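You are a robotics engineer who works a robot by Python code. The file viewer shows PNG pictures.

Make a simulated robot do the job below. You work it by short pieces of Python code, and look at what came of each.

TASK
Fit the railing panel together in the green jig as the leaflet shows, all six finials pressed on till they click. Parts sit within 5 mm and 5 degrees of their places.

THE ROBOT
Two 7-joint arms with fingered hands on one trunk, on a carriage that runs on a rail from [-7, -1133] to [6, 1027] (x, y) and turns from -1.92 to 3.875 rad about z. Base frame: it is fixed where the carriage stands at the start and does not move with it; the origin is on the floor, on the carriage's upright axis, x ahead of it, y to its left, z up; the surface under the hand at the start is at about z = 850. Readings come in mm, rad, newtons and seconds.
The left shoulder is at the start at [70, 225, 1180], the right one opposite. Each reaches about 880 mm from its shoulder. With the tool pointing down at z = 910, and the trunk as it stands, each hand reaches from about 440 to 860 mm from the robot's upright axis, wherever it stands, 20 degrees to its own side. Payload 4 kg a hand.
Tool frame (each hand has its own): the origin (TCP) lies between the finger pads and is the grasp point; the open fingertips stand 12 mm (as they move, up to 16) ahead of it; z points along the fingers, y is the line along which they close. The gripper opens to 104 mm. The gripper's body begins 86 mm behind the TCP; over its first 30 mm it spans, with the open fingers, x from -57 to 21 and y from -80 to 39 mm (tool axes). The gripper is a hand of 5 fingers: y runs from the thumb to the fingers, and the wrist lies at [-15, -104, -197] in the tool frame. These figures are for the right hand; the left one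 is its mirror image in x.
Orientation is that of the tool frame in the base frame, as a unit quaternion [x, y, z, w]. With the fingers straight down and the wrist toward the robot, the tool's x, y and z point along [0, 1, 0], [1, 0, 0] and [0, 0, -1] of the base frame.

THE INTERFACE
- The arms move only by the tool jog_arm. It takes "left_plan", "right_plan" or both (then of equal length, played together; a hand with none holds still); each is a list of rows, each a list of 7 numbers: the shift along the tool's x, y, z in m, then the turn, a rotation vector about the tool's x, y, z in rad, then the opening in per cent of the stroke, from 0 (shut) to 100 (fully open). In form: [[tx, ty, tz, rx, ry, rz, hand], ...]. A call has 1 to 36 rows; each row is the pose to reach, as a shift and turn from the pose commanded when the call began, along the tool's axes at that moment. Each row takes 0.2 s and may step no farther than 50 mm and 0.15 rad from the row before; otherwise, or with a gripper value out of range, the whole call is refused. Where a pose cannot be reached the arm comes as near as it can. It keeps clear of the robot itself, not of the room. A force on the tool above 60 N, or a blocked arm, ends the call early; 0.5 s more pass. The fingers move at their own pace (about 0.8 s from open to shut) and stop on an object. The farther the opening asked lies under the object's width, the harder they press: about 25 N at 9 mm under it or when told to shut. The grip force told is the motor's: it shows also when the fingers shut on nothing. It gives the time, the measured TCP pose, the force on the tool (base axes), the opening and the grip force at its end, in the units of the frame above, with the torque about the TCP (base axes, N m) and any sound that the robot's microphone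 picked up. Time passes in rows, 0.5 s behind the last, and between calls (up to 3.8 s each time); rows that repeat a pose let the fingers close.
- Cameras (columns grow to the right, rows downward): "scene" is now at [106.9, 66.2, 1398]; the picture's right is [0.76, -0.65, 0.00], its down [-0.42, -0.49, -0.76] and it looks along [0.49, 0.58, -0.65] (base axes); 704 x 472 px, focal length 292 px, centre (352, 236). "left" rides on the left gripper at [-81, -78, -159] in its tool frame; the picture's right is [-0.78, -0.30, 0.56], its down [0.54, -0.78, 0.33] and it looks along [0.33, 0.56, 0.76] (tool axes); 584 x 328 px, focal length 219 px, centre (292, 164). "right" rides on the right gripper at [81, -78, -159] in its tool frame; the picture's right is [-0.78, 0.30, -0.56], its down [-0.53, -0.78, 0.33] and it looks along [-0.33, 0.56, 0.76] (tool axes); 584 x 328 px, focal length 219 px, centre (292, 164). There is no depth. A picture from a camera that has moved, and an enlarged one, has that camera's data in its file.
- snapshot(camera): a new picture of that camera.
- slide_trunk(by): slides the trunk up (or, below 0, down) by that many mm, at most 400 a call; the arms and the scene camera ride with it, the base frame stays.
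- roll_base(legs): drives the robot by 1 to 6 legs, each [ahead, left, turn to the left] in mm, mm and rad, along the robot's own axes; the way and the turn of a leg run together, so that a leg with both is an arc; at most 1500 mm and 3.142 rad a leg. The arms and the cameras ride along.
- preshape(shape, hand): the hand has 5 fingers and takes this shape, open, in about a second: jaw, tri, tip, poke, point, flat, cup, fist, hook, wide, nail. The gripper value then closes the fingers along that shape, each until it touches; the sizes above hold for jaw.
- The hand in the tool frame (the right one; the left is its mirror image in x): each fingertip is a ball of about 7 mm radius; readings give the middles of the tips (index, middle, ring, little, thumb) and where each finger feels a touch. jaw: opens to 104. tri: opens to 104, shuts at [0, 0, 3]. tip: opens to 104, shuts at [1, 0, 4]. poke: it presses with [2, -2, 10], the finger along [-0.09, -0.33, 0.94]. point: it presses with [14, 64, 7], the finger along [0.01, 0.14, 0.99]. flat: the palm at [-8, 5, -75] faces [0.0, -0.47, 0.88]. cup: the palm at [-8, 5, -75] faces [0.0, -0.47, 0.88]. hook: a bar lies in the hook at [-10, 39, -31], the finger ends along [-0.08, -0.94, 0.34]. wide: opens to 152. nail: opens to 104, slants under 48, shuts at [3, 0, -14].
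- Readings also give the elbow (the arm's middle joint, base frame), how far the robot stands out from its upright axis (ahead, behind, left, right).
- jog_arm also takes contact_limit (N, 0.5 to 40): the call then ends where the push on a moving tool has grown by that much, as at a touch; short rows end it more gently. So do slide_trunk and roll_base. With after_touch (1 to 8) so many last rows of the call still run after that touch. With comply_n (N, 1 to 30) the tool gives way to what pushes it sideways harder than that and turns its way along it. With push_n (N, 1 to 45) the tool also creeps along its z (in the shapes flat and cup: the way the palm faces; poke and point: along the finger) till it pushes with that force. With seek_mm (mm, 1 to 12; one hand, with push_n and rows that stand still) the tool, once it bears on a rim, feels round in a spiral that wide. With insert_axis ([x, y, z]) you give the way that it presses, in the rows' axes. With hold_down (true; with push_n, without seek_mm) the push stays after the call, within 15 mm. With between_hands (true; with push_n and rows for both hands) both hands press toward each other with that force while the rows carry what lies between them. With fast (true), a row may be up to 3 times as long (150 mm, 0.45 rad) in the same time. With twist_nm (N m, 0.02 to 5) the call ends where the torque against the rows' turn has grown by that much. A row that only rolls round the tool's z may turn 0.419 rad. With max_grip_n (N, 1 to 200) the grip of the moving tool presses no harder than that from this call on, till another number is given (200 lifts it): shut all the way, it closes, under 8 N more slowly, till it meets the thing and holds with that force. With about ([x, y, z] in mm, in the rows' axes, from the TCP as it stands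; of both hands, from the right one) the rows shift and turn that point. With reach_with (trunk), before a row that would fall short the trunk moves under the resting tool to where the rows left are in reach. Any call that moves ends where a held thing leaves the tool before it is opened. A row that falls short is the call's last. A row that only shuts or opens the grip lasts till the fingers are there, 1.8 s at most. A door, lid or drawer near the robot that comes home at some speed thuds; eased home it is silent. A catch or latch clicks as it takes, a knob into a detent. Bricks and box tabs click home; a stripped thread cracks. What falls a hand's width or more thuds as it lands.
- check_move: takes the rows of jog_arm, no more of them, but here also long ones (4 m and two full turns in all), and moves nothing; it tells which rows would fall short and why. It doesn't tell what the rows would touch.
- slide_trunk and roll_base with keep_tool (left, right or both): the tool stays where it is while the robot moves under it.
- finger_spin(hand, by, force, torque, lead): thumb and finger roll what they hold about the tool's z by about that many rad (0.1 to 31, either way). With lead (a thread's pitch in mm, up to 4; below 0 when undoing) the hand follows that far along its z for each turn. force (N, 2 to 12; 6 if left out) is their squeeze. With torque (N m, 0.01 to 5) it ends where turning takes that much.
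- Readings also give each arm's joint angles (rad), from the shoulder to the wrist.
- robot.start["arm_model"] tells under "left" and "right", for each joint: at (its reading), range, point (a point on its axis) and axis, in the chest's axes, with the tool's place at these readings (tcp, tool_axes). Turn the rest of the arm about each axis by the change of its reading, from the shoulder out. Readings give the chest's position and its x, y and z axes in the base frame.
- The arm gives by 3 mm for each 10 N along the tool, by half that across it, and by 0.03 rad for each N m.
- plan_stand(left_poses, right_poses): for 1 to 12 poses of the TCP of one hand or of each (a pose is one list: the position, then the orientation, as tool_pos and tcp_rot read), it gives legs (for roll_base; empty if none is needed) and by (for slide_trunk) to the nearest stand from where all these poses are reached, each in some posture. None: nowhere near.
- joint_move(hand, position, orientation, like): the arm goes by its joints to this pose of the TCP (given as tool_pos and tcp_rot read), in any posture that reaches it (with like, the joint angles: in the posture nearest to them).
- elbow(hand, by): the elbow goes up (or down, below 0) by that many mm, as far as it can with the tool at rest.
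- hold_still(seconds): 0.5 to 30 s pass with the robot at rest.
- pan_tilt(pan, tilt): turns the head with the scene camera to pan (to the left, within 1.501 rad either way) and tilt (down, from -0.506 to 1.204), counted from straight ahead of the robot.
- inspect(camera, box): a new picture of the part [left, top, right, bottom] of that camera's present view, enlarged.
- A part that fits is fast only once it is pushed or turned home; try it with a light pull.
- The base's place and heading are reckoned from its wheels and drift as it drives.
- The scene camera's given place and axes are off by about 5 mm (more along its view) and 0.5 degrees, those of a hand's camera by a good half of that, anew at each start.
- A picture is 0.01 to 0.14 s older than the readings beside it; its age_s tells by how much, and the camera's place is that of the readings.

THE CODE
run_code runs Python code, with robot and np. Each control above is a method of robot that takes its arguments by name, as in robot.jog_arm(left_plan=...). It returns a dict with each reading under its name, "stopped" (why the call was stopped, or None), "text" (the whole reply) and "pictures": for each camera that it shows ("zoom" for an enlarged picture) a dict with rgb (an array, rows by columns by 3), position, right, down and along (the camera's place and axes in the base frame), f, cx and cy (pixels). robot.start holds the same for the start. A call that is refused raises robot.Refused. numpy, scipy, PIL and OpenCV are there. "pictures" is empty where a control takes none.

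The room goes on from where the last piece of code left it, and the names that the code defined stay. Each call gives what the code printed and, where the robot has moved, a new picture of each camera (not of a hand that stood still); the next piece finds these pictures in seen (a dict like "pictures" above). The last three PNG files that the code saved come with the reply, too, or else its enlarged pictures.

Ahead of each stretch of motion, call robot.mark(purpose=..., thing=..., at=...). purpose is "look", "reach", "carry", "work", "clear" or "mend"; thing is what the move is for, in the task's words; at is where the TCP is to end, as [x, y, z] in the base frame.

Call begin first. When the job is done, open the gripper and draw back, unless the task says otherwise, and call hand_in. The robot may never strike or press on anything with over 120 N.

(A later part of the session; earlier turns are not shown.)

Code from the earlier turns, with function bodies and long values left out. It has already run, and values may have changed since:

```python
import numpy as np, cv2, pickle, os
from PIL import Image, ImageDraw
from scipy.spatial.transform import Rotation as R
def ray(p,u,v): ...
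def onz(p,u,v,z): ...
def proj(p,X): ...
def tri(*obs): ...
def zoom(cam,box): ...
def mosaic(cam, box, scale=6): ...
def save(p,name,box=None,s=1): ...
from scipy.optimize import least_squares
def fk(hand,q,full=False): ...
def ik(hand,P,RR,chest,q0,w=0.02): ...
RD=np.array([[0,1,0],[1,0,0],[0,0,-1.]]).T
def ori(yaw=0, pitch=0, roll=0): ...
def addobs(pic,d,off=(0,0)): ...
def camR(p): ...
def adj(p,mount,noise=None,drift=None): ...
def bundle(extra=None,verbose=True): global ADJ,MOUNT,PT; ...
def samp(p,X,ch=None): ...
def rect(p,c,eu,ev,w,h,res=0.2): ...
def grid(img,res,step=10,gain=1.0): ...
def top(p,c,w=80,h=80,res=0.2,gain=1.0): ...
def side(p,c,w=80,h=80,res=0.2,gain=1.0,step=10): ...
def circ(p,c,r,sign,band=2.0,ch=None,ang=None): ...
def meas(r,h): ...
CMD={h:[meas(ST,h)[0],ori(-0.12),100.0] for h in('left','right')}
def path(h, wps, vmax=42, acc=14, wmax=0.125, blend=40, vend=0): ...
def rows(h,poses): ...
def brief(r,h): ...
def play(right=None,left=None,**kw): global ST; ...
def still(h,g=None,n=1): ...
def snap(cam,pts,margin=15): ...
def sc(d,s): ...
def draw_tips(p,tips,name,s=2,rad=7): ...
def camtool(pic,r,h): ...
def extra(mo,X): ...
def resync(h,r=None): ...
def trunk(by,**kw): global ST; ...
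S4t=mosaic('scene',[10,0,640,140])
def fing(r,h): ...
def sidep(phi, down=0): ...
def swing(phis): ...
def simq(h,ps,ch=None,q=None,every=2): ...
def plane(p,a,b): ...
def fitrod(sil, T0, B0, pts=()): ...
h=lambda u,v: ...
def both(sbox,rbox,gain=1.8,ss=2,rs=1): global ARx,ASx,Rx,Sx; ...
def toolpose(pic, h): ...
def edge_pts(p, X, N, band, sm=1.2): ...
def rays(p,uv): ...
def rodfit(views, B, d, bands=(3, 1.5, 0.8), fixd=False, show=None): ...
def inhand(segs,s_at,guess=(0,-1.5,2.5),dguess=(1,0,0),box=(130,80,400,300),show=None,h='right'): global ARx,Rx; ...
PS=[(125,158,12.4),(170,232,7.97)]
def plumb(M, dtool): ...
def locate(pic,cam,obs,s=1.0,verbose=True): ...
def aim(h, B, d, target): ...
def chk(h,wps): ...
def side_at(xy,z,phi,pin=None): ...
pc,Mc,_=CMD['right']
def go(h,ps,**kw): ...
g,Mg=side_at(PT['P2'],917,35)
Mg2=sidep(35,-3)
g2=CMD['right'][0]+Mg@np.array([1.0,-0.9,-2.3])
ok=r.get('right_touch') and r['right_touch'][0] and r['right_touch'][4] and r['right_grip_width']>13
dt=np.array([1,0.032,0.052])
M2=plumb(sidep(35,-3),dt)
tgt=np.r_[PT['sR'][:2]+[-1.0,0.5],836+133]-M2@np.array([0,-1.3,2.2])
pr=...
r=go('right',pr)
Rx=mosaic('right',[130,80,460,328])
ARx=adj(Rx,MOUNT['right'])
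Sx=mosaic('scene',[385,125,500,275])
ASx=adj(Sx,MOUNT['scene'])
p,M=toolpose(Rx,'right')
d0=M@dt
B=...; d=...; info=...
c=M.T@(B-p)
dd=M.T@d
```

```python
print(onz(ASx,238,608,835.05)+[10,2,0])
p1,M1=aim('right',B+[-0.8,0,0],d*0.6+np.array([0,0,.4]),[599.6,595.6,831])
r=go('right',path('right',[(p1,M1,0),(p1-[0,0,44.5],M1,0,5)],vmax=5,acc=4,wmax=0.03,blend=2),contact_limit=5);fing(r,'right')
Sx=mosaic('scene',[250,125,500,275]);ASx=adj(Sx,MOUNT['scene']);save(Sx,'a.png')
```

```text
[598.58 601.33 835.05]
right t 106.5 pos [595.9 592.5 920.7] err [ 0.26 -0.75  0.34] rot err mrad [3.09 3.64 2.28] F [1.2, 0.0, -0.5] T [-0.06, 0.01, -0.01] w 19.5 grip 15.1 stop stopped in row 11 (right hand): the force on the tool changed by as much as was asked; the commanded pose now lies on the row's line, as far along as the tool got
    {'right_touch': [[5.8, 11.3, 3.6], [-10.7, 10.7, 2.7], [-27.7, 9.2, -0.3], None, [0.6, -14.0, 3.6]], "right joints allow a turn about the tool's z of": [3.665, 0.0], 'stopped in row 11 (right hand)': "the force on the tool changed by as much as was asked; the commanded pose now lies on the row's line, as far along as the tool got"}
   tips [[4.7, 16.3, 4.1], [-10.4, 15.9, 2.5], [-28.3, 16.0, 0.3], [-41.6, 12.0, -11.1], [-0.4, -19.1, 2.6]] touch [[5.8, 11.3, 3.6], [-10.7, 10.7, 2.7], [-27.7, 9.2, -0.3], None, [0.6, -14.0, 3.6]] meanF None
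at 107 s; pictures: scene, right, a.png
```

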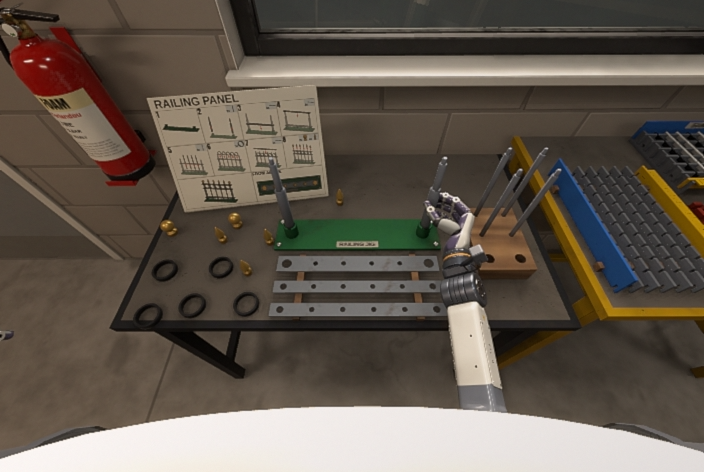

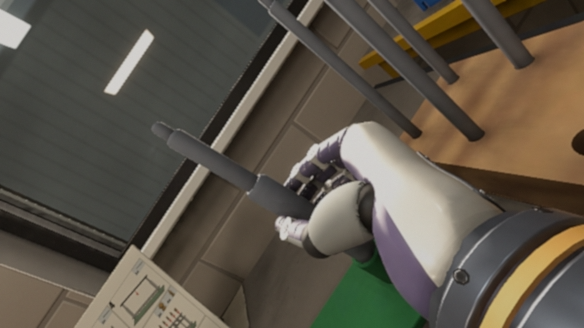

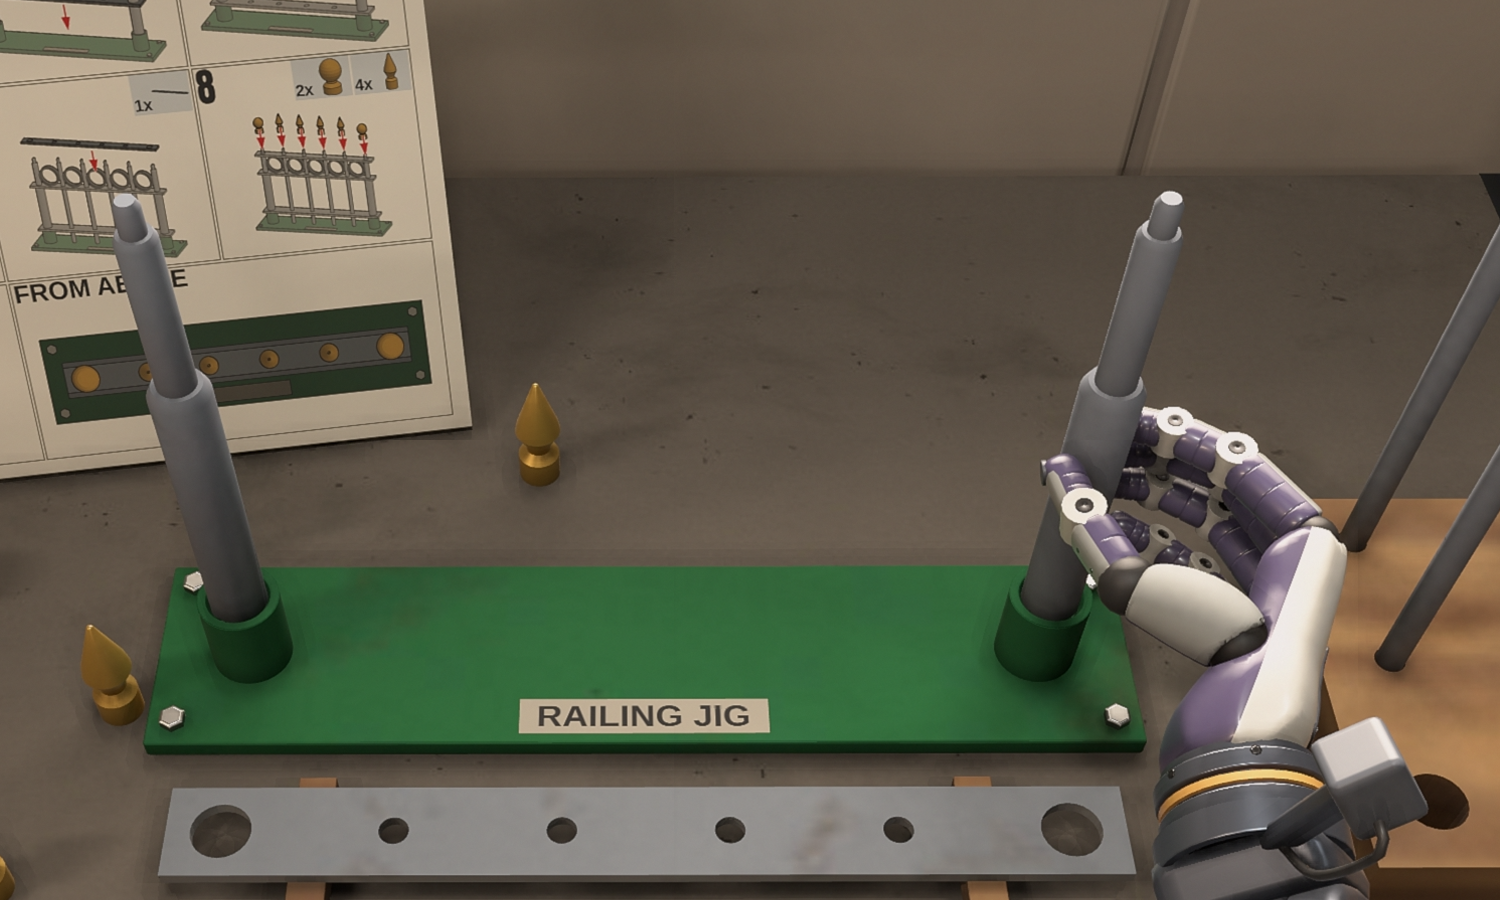

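```python
pc,Mc,_=CMD['right']
robot.mark(purpose='clear',thing='second post',at=(pc-Mc[:,2]*60).tolist())
r=play(right=still('right',48,1))
YJ=-0.38;MD=ori(YJ)
cA=(PT['A0']+PT['A5'])/2;print(cA)
gA=np.array([cA[0]+1.0,cA[1]+2,798.0])
robot.mark(purpose='reach',thing='wide rail',at=gA.tolist())
pr=path('right',[(pc-Mc[:,2]*65+[0,0,10],Mc,48),([495,700,920],sidep(70,55),48),(gA+[0,0,70],MD,48),(gA+[0,0,30],MD,48,16)],blend=40)
print(len(pr));simq('right',pr,every=4)
r=go('right',pr)
if r: print(r['right_elbow'],r['right_joint angles'])
```

```text
right t 107.9 pos [595.9 592.6 920.8] err [0.  0.1 0.1] rot err mrad [2.7  0.85 0.09] F [0.0, 0.2, 0.8] T [-0.02, 0.04, 0.0] w 49.9 grip 0.1 stop None
    {'right_mean force': [0.06, 0.08, -0.06], "right joints allow a turn about the tool's z of": [3.665, 0.0]}
[500.85 773.06 799.37]
23
4 [541. 564. 927.] [-0.28  0.11  0.02  1.9  -0.7  -0.03  2.35] 0.0 elbow [  0. 524. 911.] wrist [321. 528. 907.]
8 [523. 615. 924.] [-0.18  0.6  -0.36  2.1  -0.41 -0.51  2.18] 0.0 elbow [ 42. 377. 957.] wrist [317. 541. 970.]
12 [503. 676. 921.] [ 0.21  0.75 -0.7   2.22  0.06 -1.01  1.76] 0.0 elbow [143. 341. 991.] wrist [ 339.  589. 1046.]
16 [498. 731. 898.] [ 0.52  0.55 -0.95  2.12  0.19 -1.41  1.42] 0.0 elbow [233. 398. 988.] wrist [ 373.  673. 1075.]
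20 [502. 772. 868.] [ 0.68  0.35 -1.14  1.91  0.18 -1.59  1.2 ] 0.0 elbow [287. 462. 994.] wrist [ 396.  755. 1064.]
23 [502. 775. 828.] [ 0.65  0.34 -1.19  1.83  0.13 -1.51  1.2 ] 0.0 elbow [279. 466. 986.] wrist [ 397.  761. 1025.]
right t 113.0 pos [501.6 776.5 828. ] err [-0.25  1.44  0.  ] rot err mrad [-2.83  0.01  3.8 ] F [0.1, -0.1, 0.2] T [0.07, -0.01, 0.0] w 49.9 grip 0.0 stop None
    {"right joints allow a turn about the tool's z of": [0.873, -4.014]}
[283.8, 465.7, 991.0] [0.674, 0.342, -1.211, 1.817, 0.143, -1.51, 1.222]
at 113 s; pictures: scene, right
```

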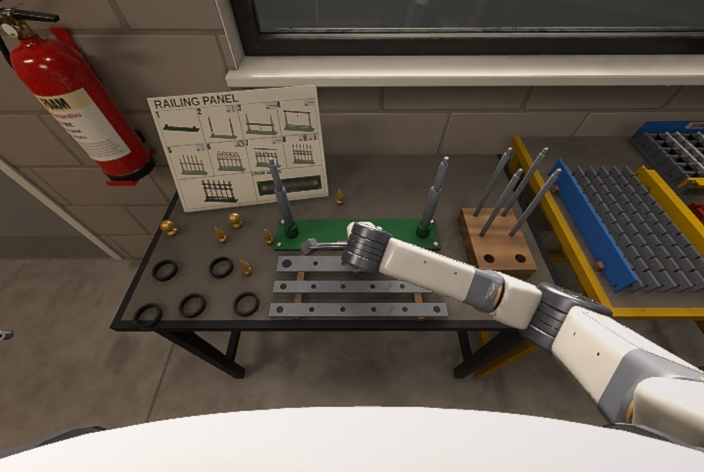

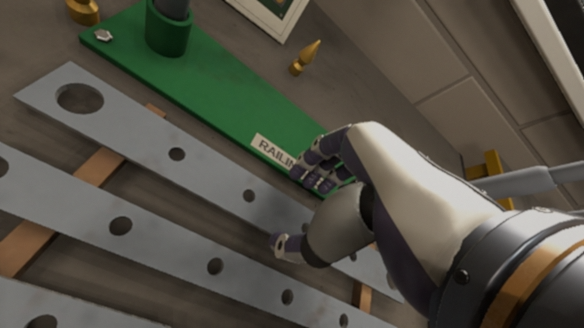

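```python
HU=np.array([177.35,105.2,35.07,-35.07,-105.2,-177.35])
RAIL={'A':dict(hw=21,hl=199.5,re=12.75),'B':dict(hw=15,hl=198,re=8.27)}
def railpts(m,holes=range(6),edges=(1,-1),urange=(-195,195)):
    X=[];N=[]
    th=np.linspace(0,2*np.pi,36,endpoint=False);D=np.stack([np.cos(th),np.sin(th),0*th],1)
    for i in holes: X.append(np.array([0,HU[i],0])+D*(m['re'] if i in(0,5) else 6.3));N.append(D)
    u=np.arange(urange[0],urange[1],3.)
    for sg in edges: X.append(np.stack([0*u+sg*m['hw'],u,0*u],1));N.append(np.tile([sg,0,0.],(len(u),1)))
    return np.concatenate(X),np.concatenate(N)
def modelfit(views,c,Rw,bands=(3,1.5,0.8),prior=(10,10,10,.1,.1,.1),show=None,minedge=0.05):
    # views: [(pic,X,N)] edge points and normals in the part's frame; fits its pose
    c=np.array(c,float);c0=c.copy();R0=Rw.copy();x=np.zeros(6);pr=np.array(prior,float)
    for band in bands:
        E=[]
        for p,X,N in views:
            q,ok,m=edge_pts(p,c+X@Rw.T,N@Rw.T,band);ok&=m>minedge
            Xo,No=X[ok],N[ok];Tn=np.cross(No,[0,0,1.]);bad=np.linalg.norm(Tn,axis=1)<0.1;Tn[bad]=[0,1,0]
            a=proj(p,c+Xo@Rw.T);t=proj(p,c+(Xo+Tn*0.1)@Rw.T)-a;t/=np.linalg.norm(t,axis=1)[:,None]
            E.append((p,Xo,np.stack([-t[:,1],t[:,0]],1),q[ok]))
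        def f(x):
            Rn=R.from_rotvec(x[3:]/200).as_matrix()@R0
            return np.concatenate([((proj(p,c0+x[:3]+X@Rn.T)-q)*n).sum(1) for p,X,n,q in E]+[x/(pr*np.r_[1,1,1,200,200,200])*3])
        s=least_squares(f,x,loss='cauchy',f_scale=max(0.7,band));x=s.x;c=c0+x[:3];Rw=R.from_rotvec(x[3:]/200).as_matrix()@R0
    k=0;info=[]
    for p,X,n,q in E: e=s.fun[k:k+len(X)];k+=len(X);info.append((len(X),round(float((np.abs(e)<1).mean()),2)))
    if show:
        for i,(p,X,N) in enumerate(views[:3]):
            im=Image.fromarray(np.clip(p['rgb']*show,0,255).astype(np.uint8));dr=ImageDraw.Draw(im)
            for u,v in proj(p,c+X@Rw.T): dr.ellipse([u-1.5,v-1.5,u+1.5,v+1.5],fill=(255,0,0))
            if im.width>1400: im=im.resize((1400,int(im.height*1400/im.width)),Image.LANCZOS)
            im.save('fit%d.png'%i)
    return c,Rw,info
Rx=mosaic('right',[0,0,420,328]);ARx=adj(Rx,MOUNT['right']);RZ=R.from_euler('z',YJ,degrees=True).as_matrix()
cB=(PT['B0']+PT['B5'])/2;cC=(PT['C0']+PT['C5'])/2
for nm,m,c0,hs in(('A',RAIL['A'],cA,[0,1,2]),('B',RAIL['B'],cB,[1,2,3,4])):
    c,Rw,info=modelfit([(ARx,*railpts(m,hs,(),))],c0,RZ,prior=(5,5,5,.003,.003,.02),show=1.0 if nm=='A' else None);print(nm,c,c-c0,R.from_matrix(Rw).as_rotvec()*1e3,info)
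    if nm=='A':
        p,M=toolpose(Rx,'right');print('tool',p,'rail centre in tool',M.T@(c-p));cAr=c
    for sg in(1,-1):
        u=np.arange(60,140,3.);X=c+np.stack([0*u+sg*m['hw'],u,0*u],1)@Rw.T;q,ok,_=edge_pts(ARx,X,np.tile(Rw[:,0],(len(u),1)),3)
        print('  half width',np.median([(Rw.T@(onz(ARx,*k,c[2])-c))[0] for k in q[ok]]))
A4t=adj(S4t,MOUNT['scene'])
for nm,a,b in(('A',(1001,260),(1015,296)),('B',(875,412),(894,450)),('C',(715,606),(739,645))):
    X=onz(A4t,*a,799.4);o,d=ray(A4t,*b);print(nm,X,o+d*(X[0]-o[0])/d[0])
X=onz(A4t,1131,748,779);print('stick foot',X,[ (lambda o,d:o+d*(X[0]-o[0])/d[0])(*ray(A4t,1097,665))])
```

```text
A [500.18 772.75 800.43] [-0.67 -0.31  1.06] [ 0.18 -0.31 -7.9 ] [(107, 0.92)]
tool [501.59 777.14 828.89] rail centre in tool [-4.35 -1.4  28.47]
  half width 21.012679095305156
  half width -21.097314256080693
B [437.05 773.26 800.52] [-0.72 -0.07  1.15] [-0.12 -0.05 -7.95] [(137, 0.88)]
  half width 14.99876984667391
  half width -15.099970103803045
A [482.95 973.85 799.4 ] [482.95 974.17 793.54]
B [425.76 974.38 799.4 ] [425.76 974.53 793.49]
C [368.31 974.8  799.4 ] [368.31 975.   793.55]
stick foot [364.55 923.7  779.  ] [array([364.55, 922.84, 792.3 ])]
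at 113 s; pictures: fit0.png
```

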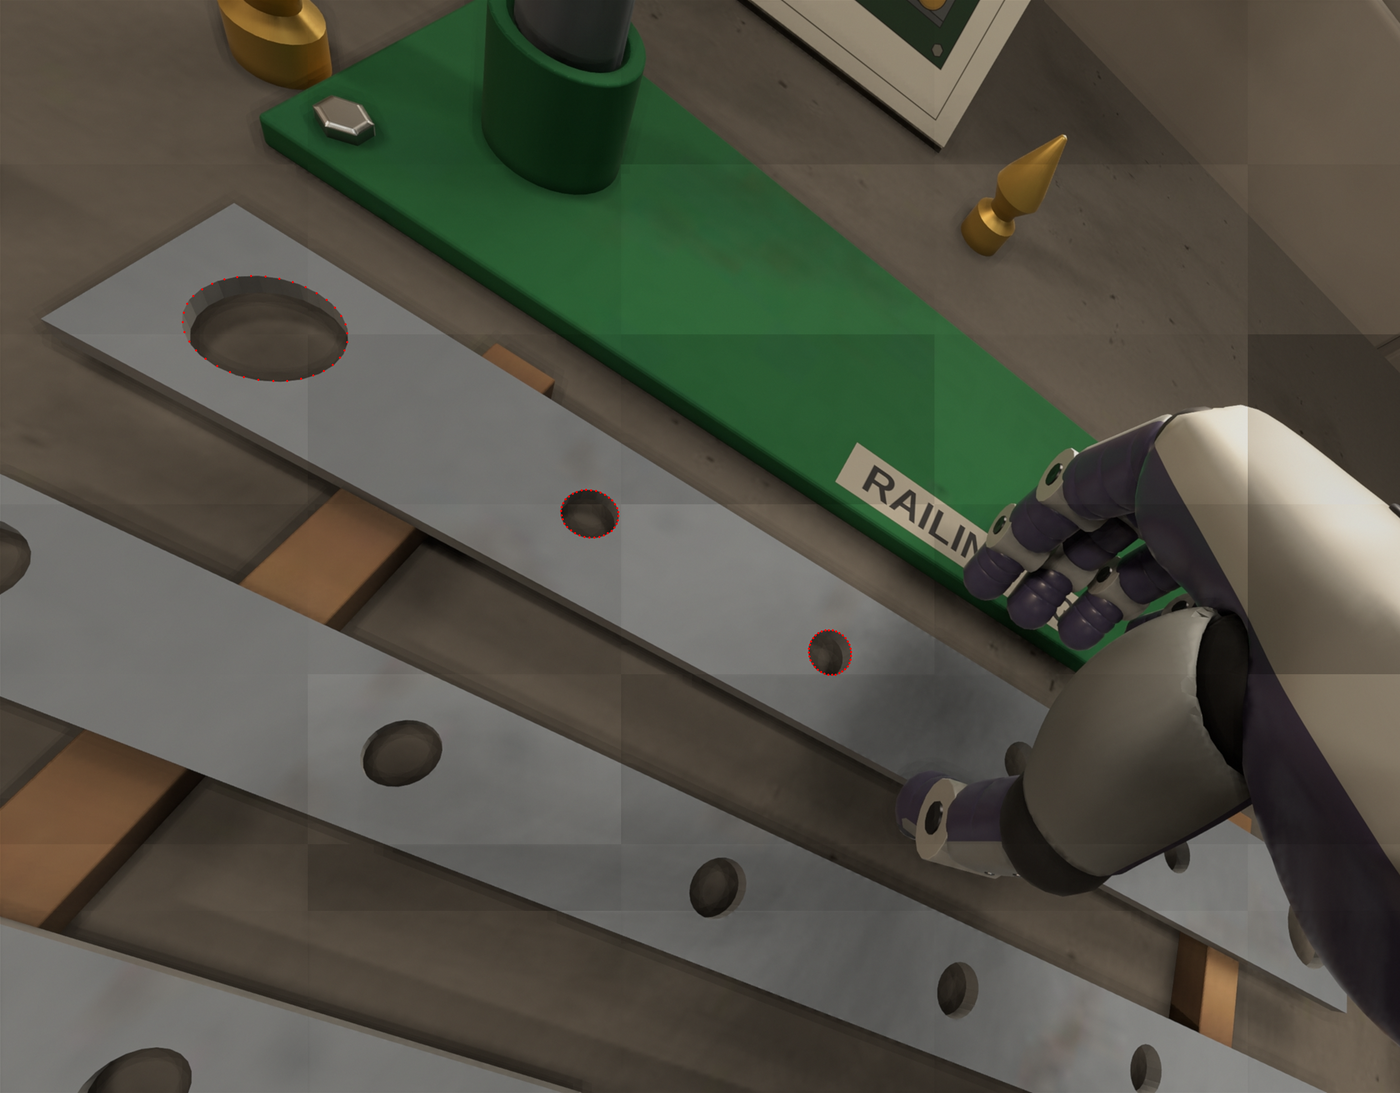

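```python
g=CMD['right'][0]+[0,-1.85,-30.3]
r=play(right=path('right',[(g,MD,48,14)])+[(g,MD,0)]*2,max_grip_n=25);fing(r,'right')
def railhand(kind,holes=(0,1,2),show=1.0,guess=None,bands=(5,2.5,1),box=(0,0,420,328)):
    global Rx,ARx
    Rx=mosaic('right',list(box));ARx=adj(Rx,MOUNT['right']);p,M=toolpose(Rx,'right')
    c0,R0=guess if guess else (np.array([-2.5,-1.4,-1.8]),RD.T)
    X1,N1=railpts(RAIL[kind],holes,(1,),(45,195));X2,N2=railpts(RAIL[kind],(),(1,),(-150,-100))
    c,Rw,info=modelfit([(ARx,X1,N1)],p+M@c0,M@R0,bands=bands,prior=(5,5,5,.1,.03,.1),show=show)
    print('rail centre',c,'rot mrad',R.from_matrix(Rw).as_rotvec()*1e3,'in tool',M.T@(c-p),R.from_matrix(RD@M.T@Rw).as_rotvec()*1e3,info)
    return c,Rw,(M.T@(c-p),M.T@Rw)
if r.get('right_touch') and r['right_grip_width']>28:
    robot.mark(purpose='carry',thing='wide rail',at=[602,775,834])
    r=play(right=path('right',[(g+[0,0,22],MD,0,10)]));fing(r,'right')
    c,Rw,IH=railhand('A')
```

```text
right t 115.3 pos [501.5 774.4 796.7] err [-0.35  1.19 -1.  ] rot err mrad [-2.83  0.01  3.8 ] F [-1.0, 0.4, 0.3] T [-0.04, -0.02, 0.06] w 32.2 grip 25.0 stop None
    {'right_mean force': [-1.35, -0.46, 0.03], 'right_touch': [[5.1, 18.7, 3.8], [-11.1, 19.3, 4.3], [-27.2, 19.0, 0.1], None, [0.2, -23.3, 3.2]], "right joints allow a turn about the tool's z of": [1.047, -4.014]}
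   tips [[4.7, 24.0, 3.9], [-11.0, 23.8, 4.7], [-26.9, 23.4, -0.8], [-41.5, 20.8, -12.4], [0.6, -27.1, 3.7]] touch [[5.1, 18.7, 3.8], [-11.1, 19.3, 4.3], [-27.2, 19.0, 0.1], None, [0.2, -23.3, 3.2]] meanF [-1.35, -0.46, 0.03]
right t 116.4 pos [503.2 774.5 819.9] err [1.35 1.29 0.2 ] rot err mrad [-2.83  0.01  3.8 ] F [0.0, 0.1, -7.4] T [0.0, -0.02, -0.02] w 31.6 grip 25.1 stop None
    {'right_touch': [[5.0, 20.4, 3.9], [-10.1, 19.2, 3.7], [-27.1, 18.7, 0.0], None, [1.3, -22.7, 2.2]], "right joints allow a turn about the tool's z of": [0.873, -4.014]}
   tips [[4.7, 24.0, 3.9], [-11.0, 23.8, 4.7], [-27.3, 24.3, 1.0], [-41.5, 20.8, -12.4], [1.4, -26.3, 3.1]] touch [[5.0, 20.4, 3.9], [-10.1, 19.2, 3.7], [-27.1, 18.7, 0.0], None, [1.3, -22.7, 2.2]] meanF None
rail centre [502.77 773.85 821.32] rot mrad [-26.07  -1.09 -54.05] in tool [-1.36  0.   -0.57] [-23.89  -0.21 -48.35] [(158, 0.95)]
at 116 s; pictures: scene, right, fit0.png
```

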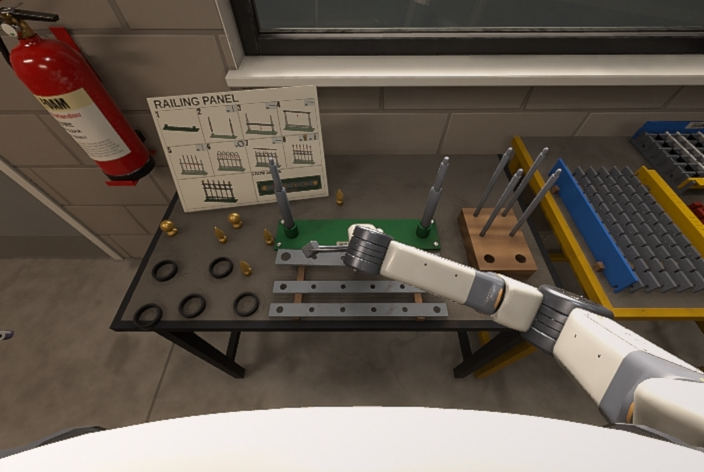

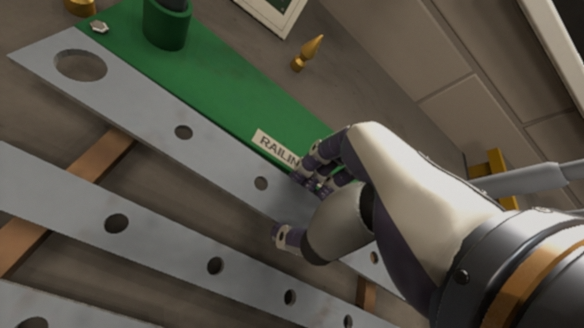

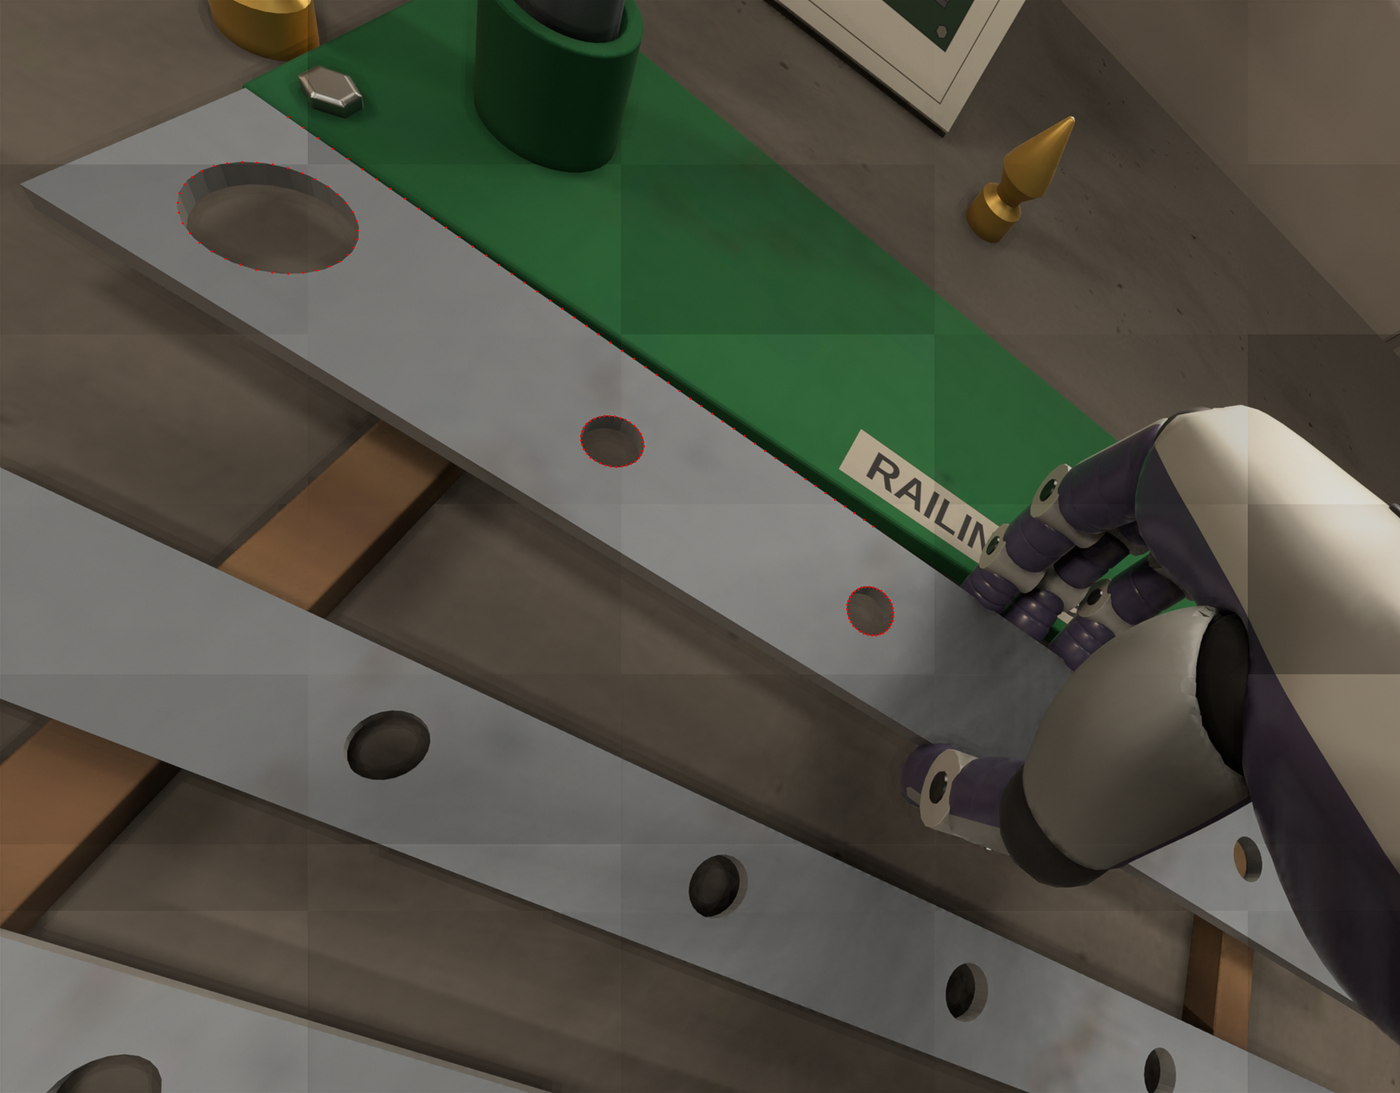

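```python
r=robot.hold_still(seconds=1.5);ST=r;brief(r,'right');fing(r,'right')
c,Rw,IH2=railhand('A',guess=IH,bands=(2.5,1),show=None)
save(Rx,'a.png',box=[1500,900,2100,1600],s=1.5)
```

```text
right t 117.9 pos [503.  774.5 819.4] err [ 1.15  1.29 -0.3 ] rot err mrad [-2.83  0.01  3.8 ] F [-0.1, 0.6, -7.0] T [0.01, -0.03, 0.02] w 31.3 grip 25.1 stop None
    {'right_mean force': [-0.01, 0.01, -6.95], 'right_touch': [[4.5, 19.7, 3.8], [-10.6, 18.7, 3.5], [-28.4, 19.5, -0.4], None, [0.6, -21.9, 2.9]]}
   tips [[4.7, 24.0, 3.9], [-11.0, 23.8, 4.7], [-27.8, 23.5, 0.8], [-41.5, 20.8, -12.4], [1.4, -26.3, 3.1]] touch [[4.5, 19.7, 3.8], [-10.6, 18.7, 3.5], [-28.4, 19.5, -0.4], None, [0.6, -21.9, 2.9]] meanF [-0.01, 0.01, -6.95]
rail centre [502.42 773.58 820.71] rot mrad [-28.95  -6.47 -48.63] in tool [-1.57 -0.09 -0.46] [-26.45  -5.94 -42.84] [(158, 0.93)]
at 118 s; pictures: scene, a.png
```

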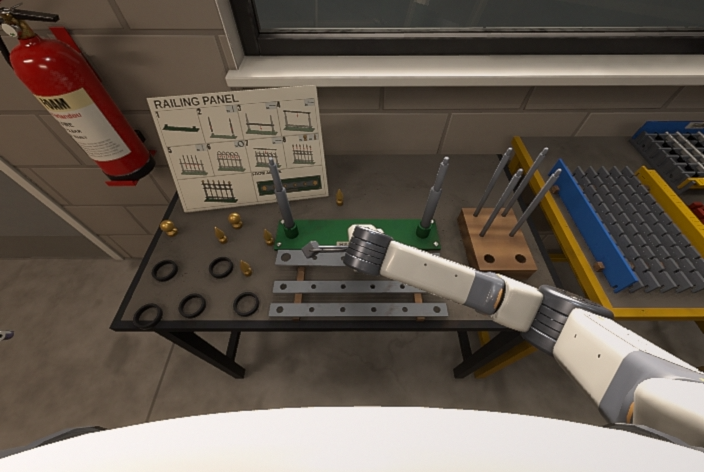

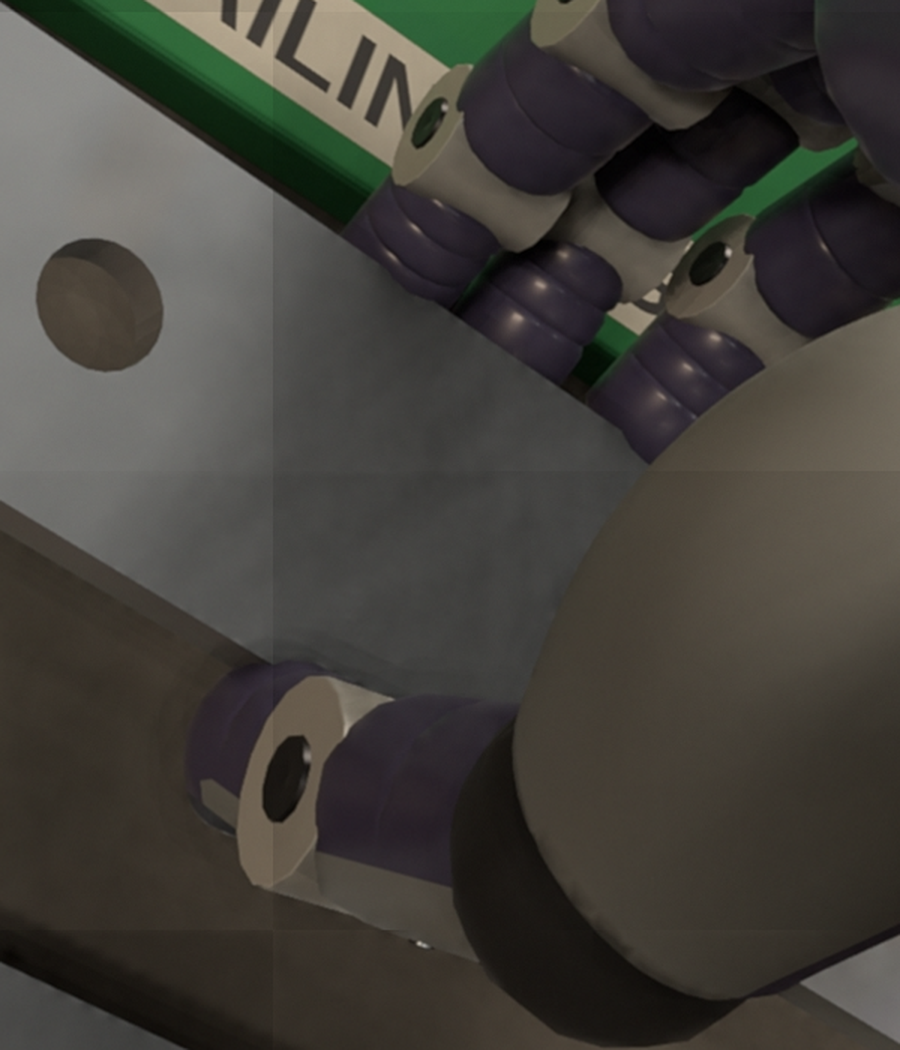

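```python
tL=onz(ASx,125,200,1043.5);tR=onz(ASx,1171,198,1043.5);print(tL,tR)
mid=(PT['sL']+PT['sR'])/2
def aimrail(c,Rw,target,Rt=None,roll=0.5):
    rv=R.from_matrix((RZ if Rt is None else Rt)@Rw.T).as_rotvec()*[1,roll,1];Q=R.from_rotvec(rv).as_matrix();p,M,_=CMD['right']
    return np.array(target,float)+Q@(p-c),Q@M
p1,M1=aimrail(c,Rw,[mid[0],mid[1],1057])
pr=path('right',[([515,p1[1],1066],M1,0),(p1+[0,0,11],M1,0,None,10),(p1,M1,0,8)],vmax=38,acc=8,blend=35)
print(len(pr),[(int(p[0]),int(p[2])) for p,_,_ in pr])
r=go('right',pr);fing(r,'right')
c,Rw,IH=railhand('A',guess=IH2,show=1.0)
Sx=mosaic('scene',[250,125,500,275]);ASx=adj(Sx,MOUNT['scene']);save(Sx,'a.png')
```

```text
[ 605.19  950.25 1043.5 ] [ 602.16  597.07 1043.5 ]
17 [(502, 825), (502, 839), (504, 860), (505, 890), (507, 926), (509, 964), (511, 996), (512, 1021), (514, 1039), (521, 1055), (535, 1064), (552, 1066), (573, 1066), (588, 1066), (597, 1066), (600, 1061), (600, 1055)]
right t 122.5 pos [ 600.3  772.3 1056.7] err [-0.11  0.32  0.72] rot err mrad [ 0.72  0.99 -1.41] F [0.4, 0.9, -7.4] T [0.01, -0.03, -0.01] w 31.4 grip 24.9 stop None
    {'right_touch': [[6.9, 19.3, 4.0], [-11.5, 19.8, 3.6], [-26.2, 19.3, 0.0], None, [-0.4, -22.1, 2.3]], "right joints allow a turn about the tool's z of": [2.269, -2.618]}
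   tips [[6.8, 23.0, 3.4], [-11.0, 23.8, 4.7], [-26.1, 23.7, -0.2], [-41.5, 20.8, -12.4], [0.3, -26.6, 3.3]] touch [[6.9, 19.3, 4.0], [-11.5, 19.8, 3.6], [-26.2, 19.3, 0.0], None, [-0.4, -22.1, 2.3]] meanF None
rail centre [ 600.18  772.96 1056.91] rot mrad [ -4.18 -12.36  14.31] in tool [-1.56 -0.73  0.11] [-36.17 -15.84 -18.9 ] [(158, 0.89)]
at 122 s; pictures: scene, right, fit0.png, a.png
```

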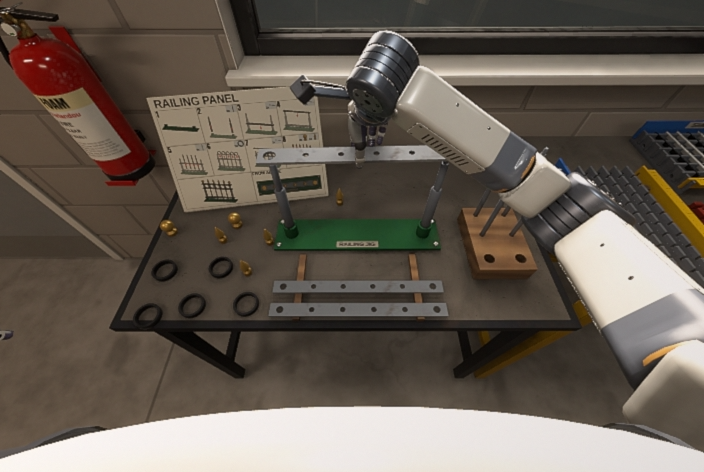

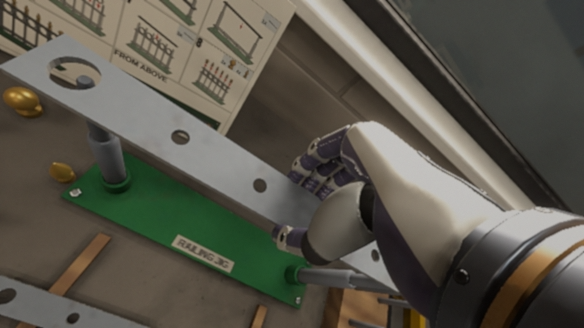

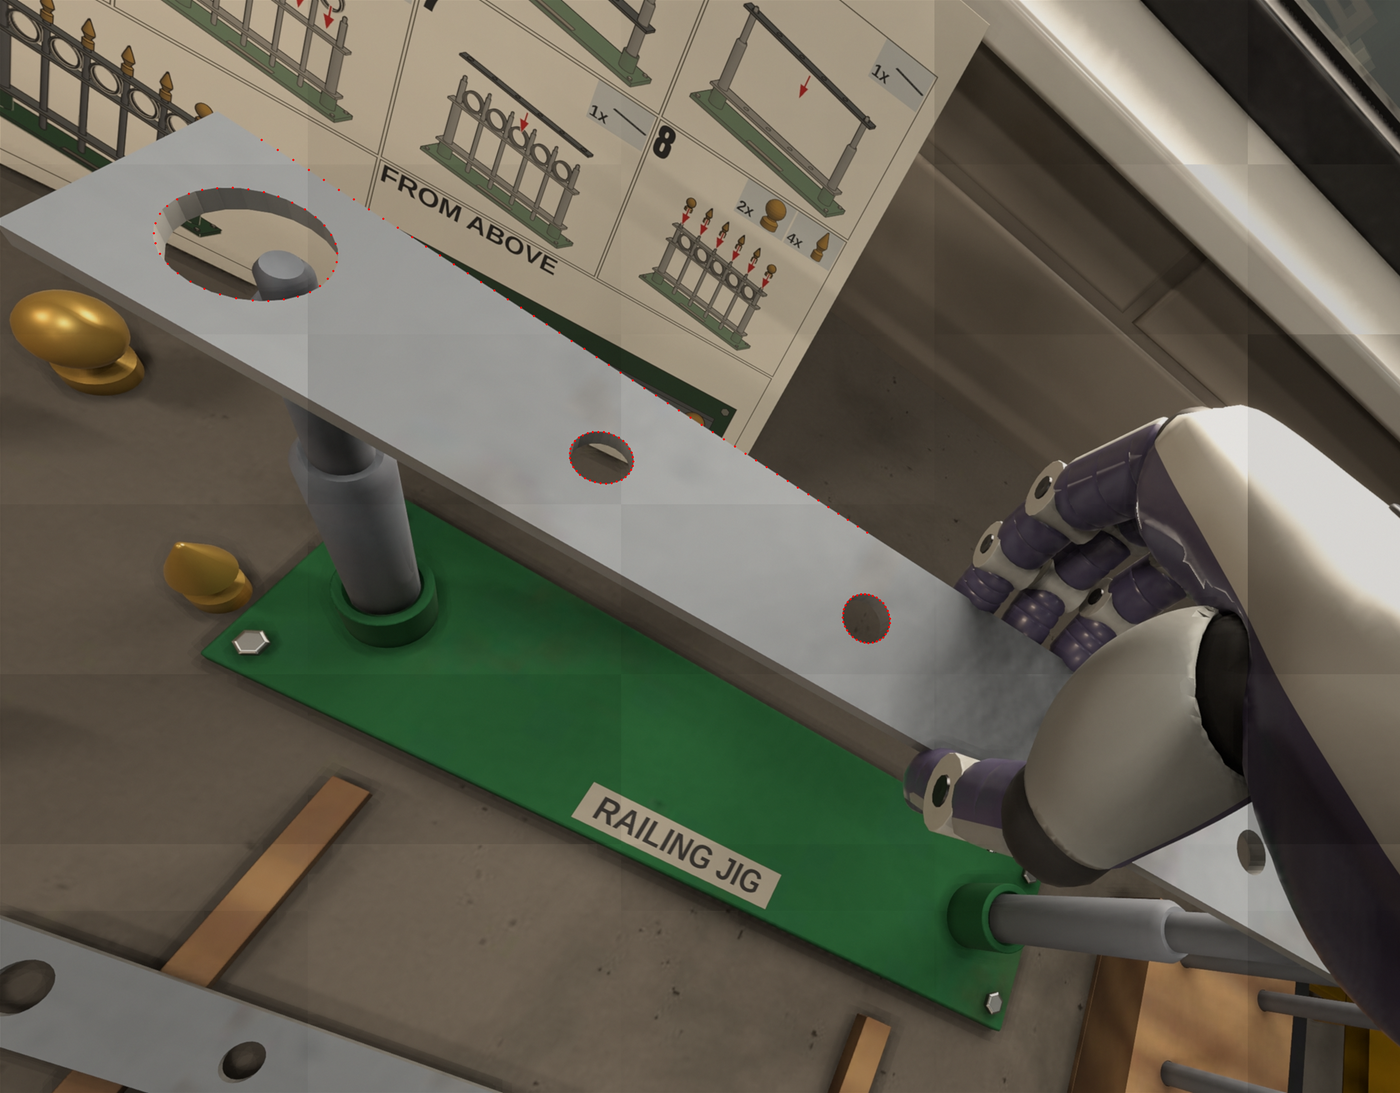

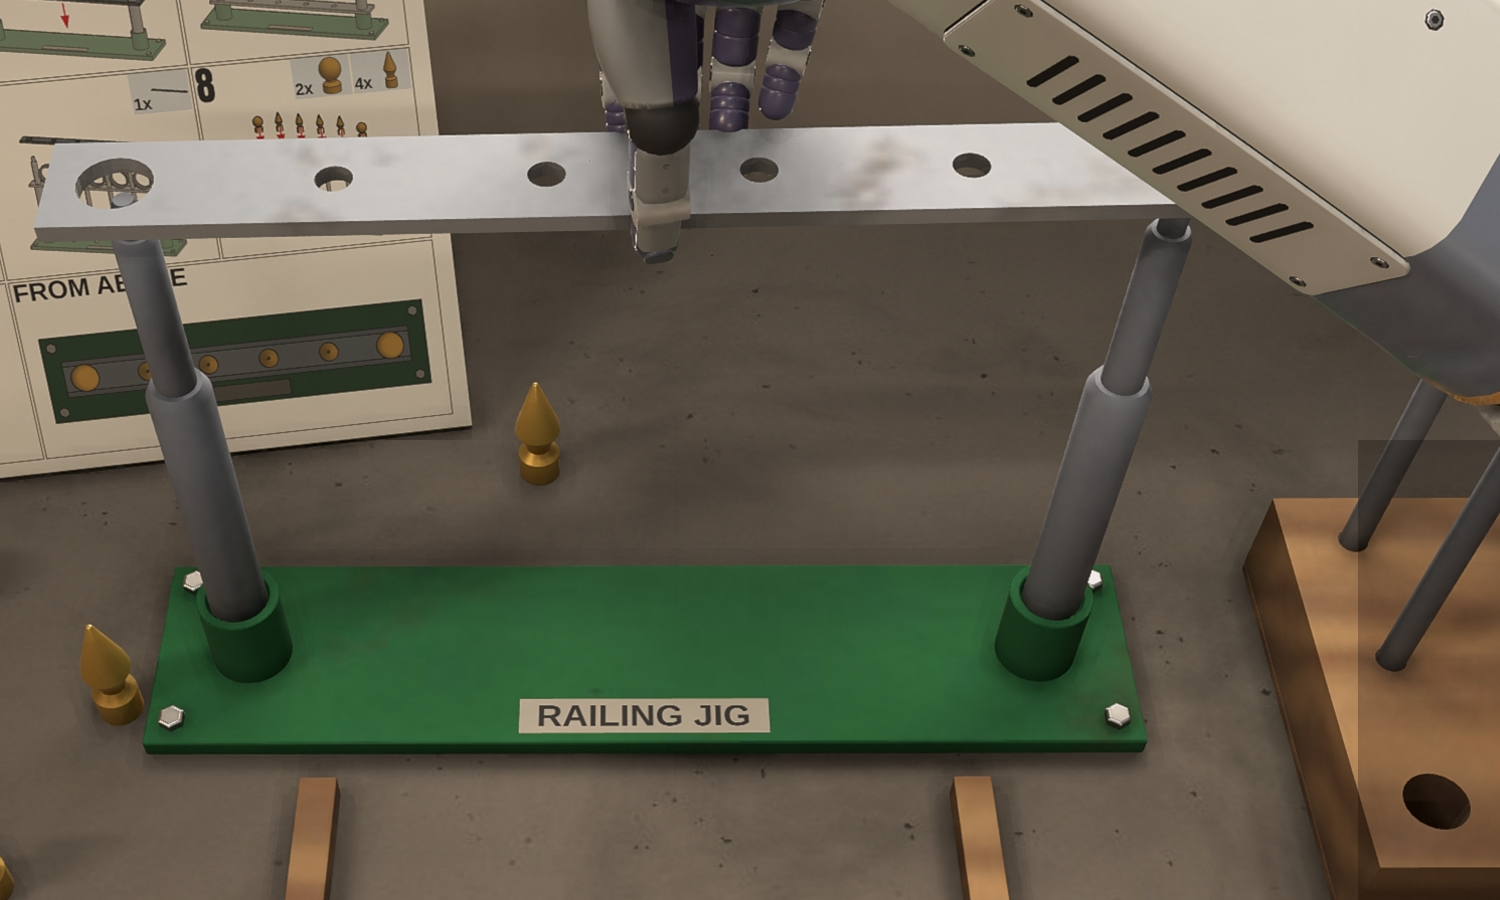

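```python
p1,M1=aimrail(c,Rw,[mid[0]+0.3,mid[1],1053])
pr=path('right',[(p1,M1,0,6),(p1-[0,0,88],M1,0,16)],acc=7,wmax=0.03,blend=3)
r=go('right',pr);fing(r,'right')
c,Rw,IH=railhand('A',holes=(1,2),guess=IH,show=1.0)
Sx=mosaic('scene',[250,125,500,275]);ASx=adj(Sx,MOUNT['scene']);save(Sx,'a.png')
```

```text
right t 125.5 pos [600.  771.7 964. ] err [-1.47  0.34 -0.07] rot err mrad [-4.99 -3.5   2.6 ] F [0.0, 0.0, -6.4] T [0.01, -0.01, 0.04] w 31.3 grip 24.6 stop None
    {'right_touch': [[5.3, 20.1, 3.7], [-10.8, 18.6, 3.6], [-28.0, 17.9, 0.0], None, [-0.1, -22.8, 3.2]], "right joints allow a turn about the tool's z of": [2.269, -2.618]}
   tips [[6.2, 24.7, 3.8], [-11.0, 23.8, 4.7], [-28.0, 23.7, 0.6], [-41.5, 20.8, -12.4], [0.3, -26.6, 3.3]] touch [[5.3, 20.1, 3.7], [-10.8, 18.6, 3.6], [-28.0, 17.9, 0.0], None, [-0.1, -22.8, 3.2]] meanF None
rail centre [600.29 771.29 964.32] rot mrad [ -9.63 -12.46 -21.09] in tool [-1.77 -0.61  0.08] [-39.07 -17.38 -35.49] [(121, 0.95)]
at 126 s; pictures: scene, right, fit0.png, a.png
```

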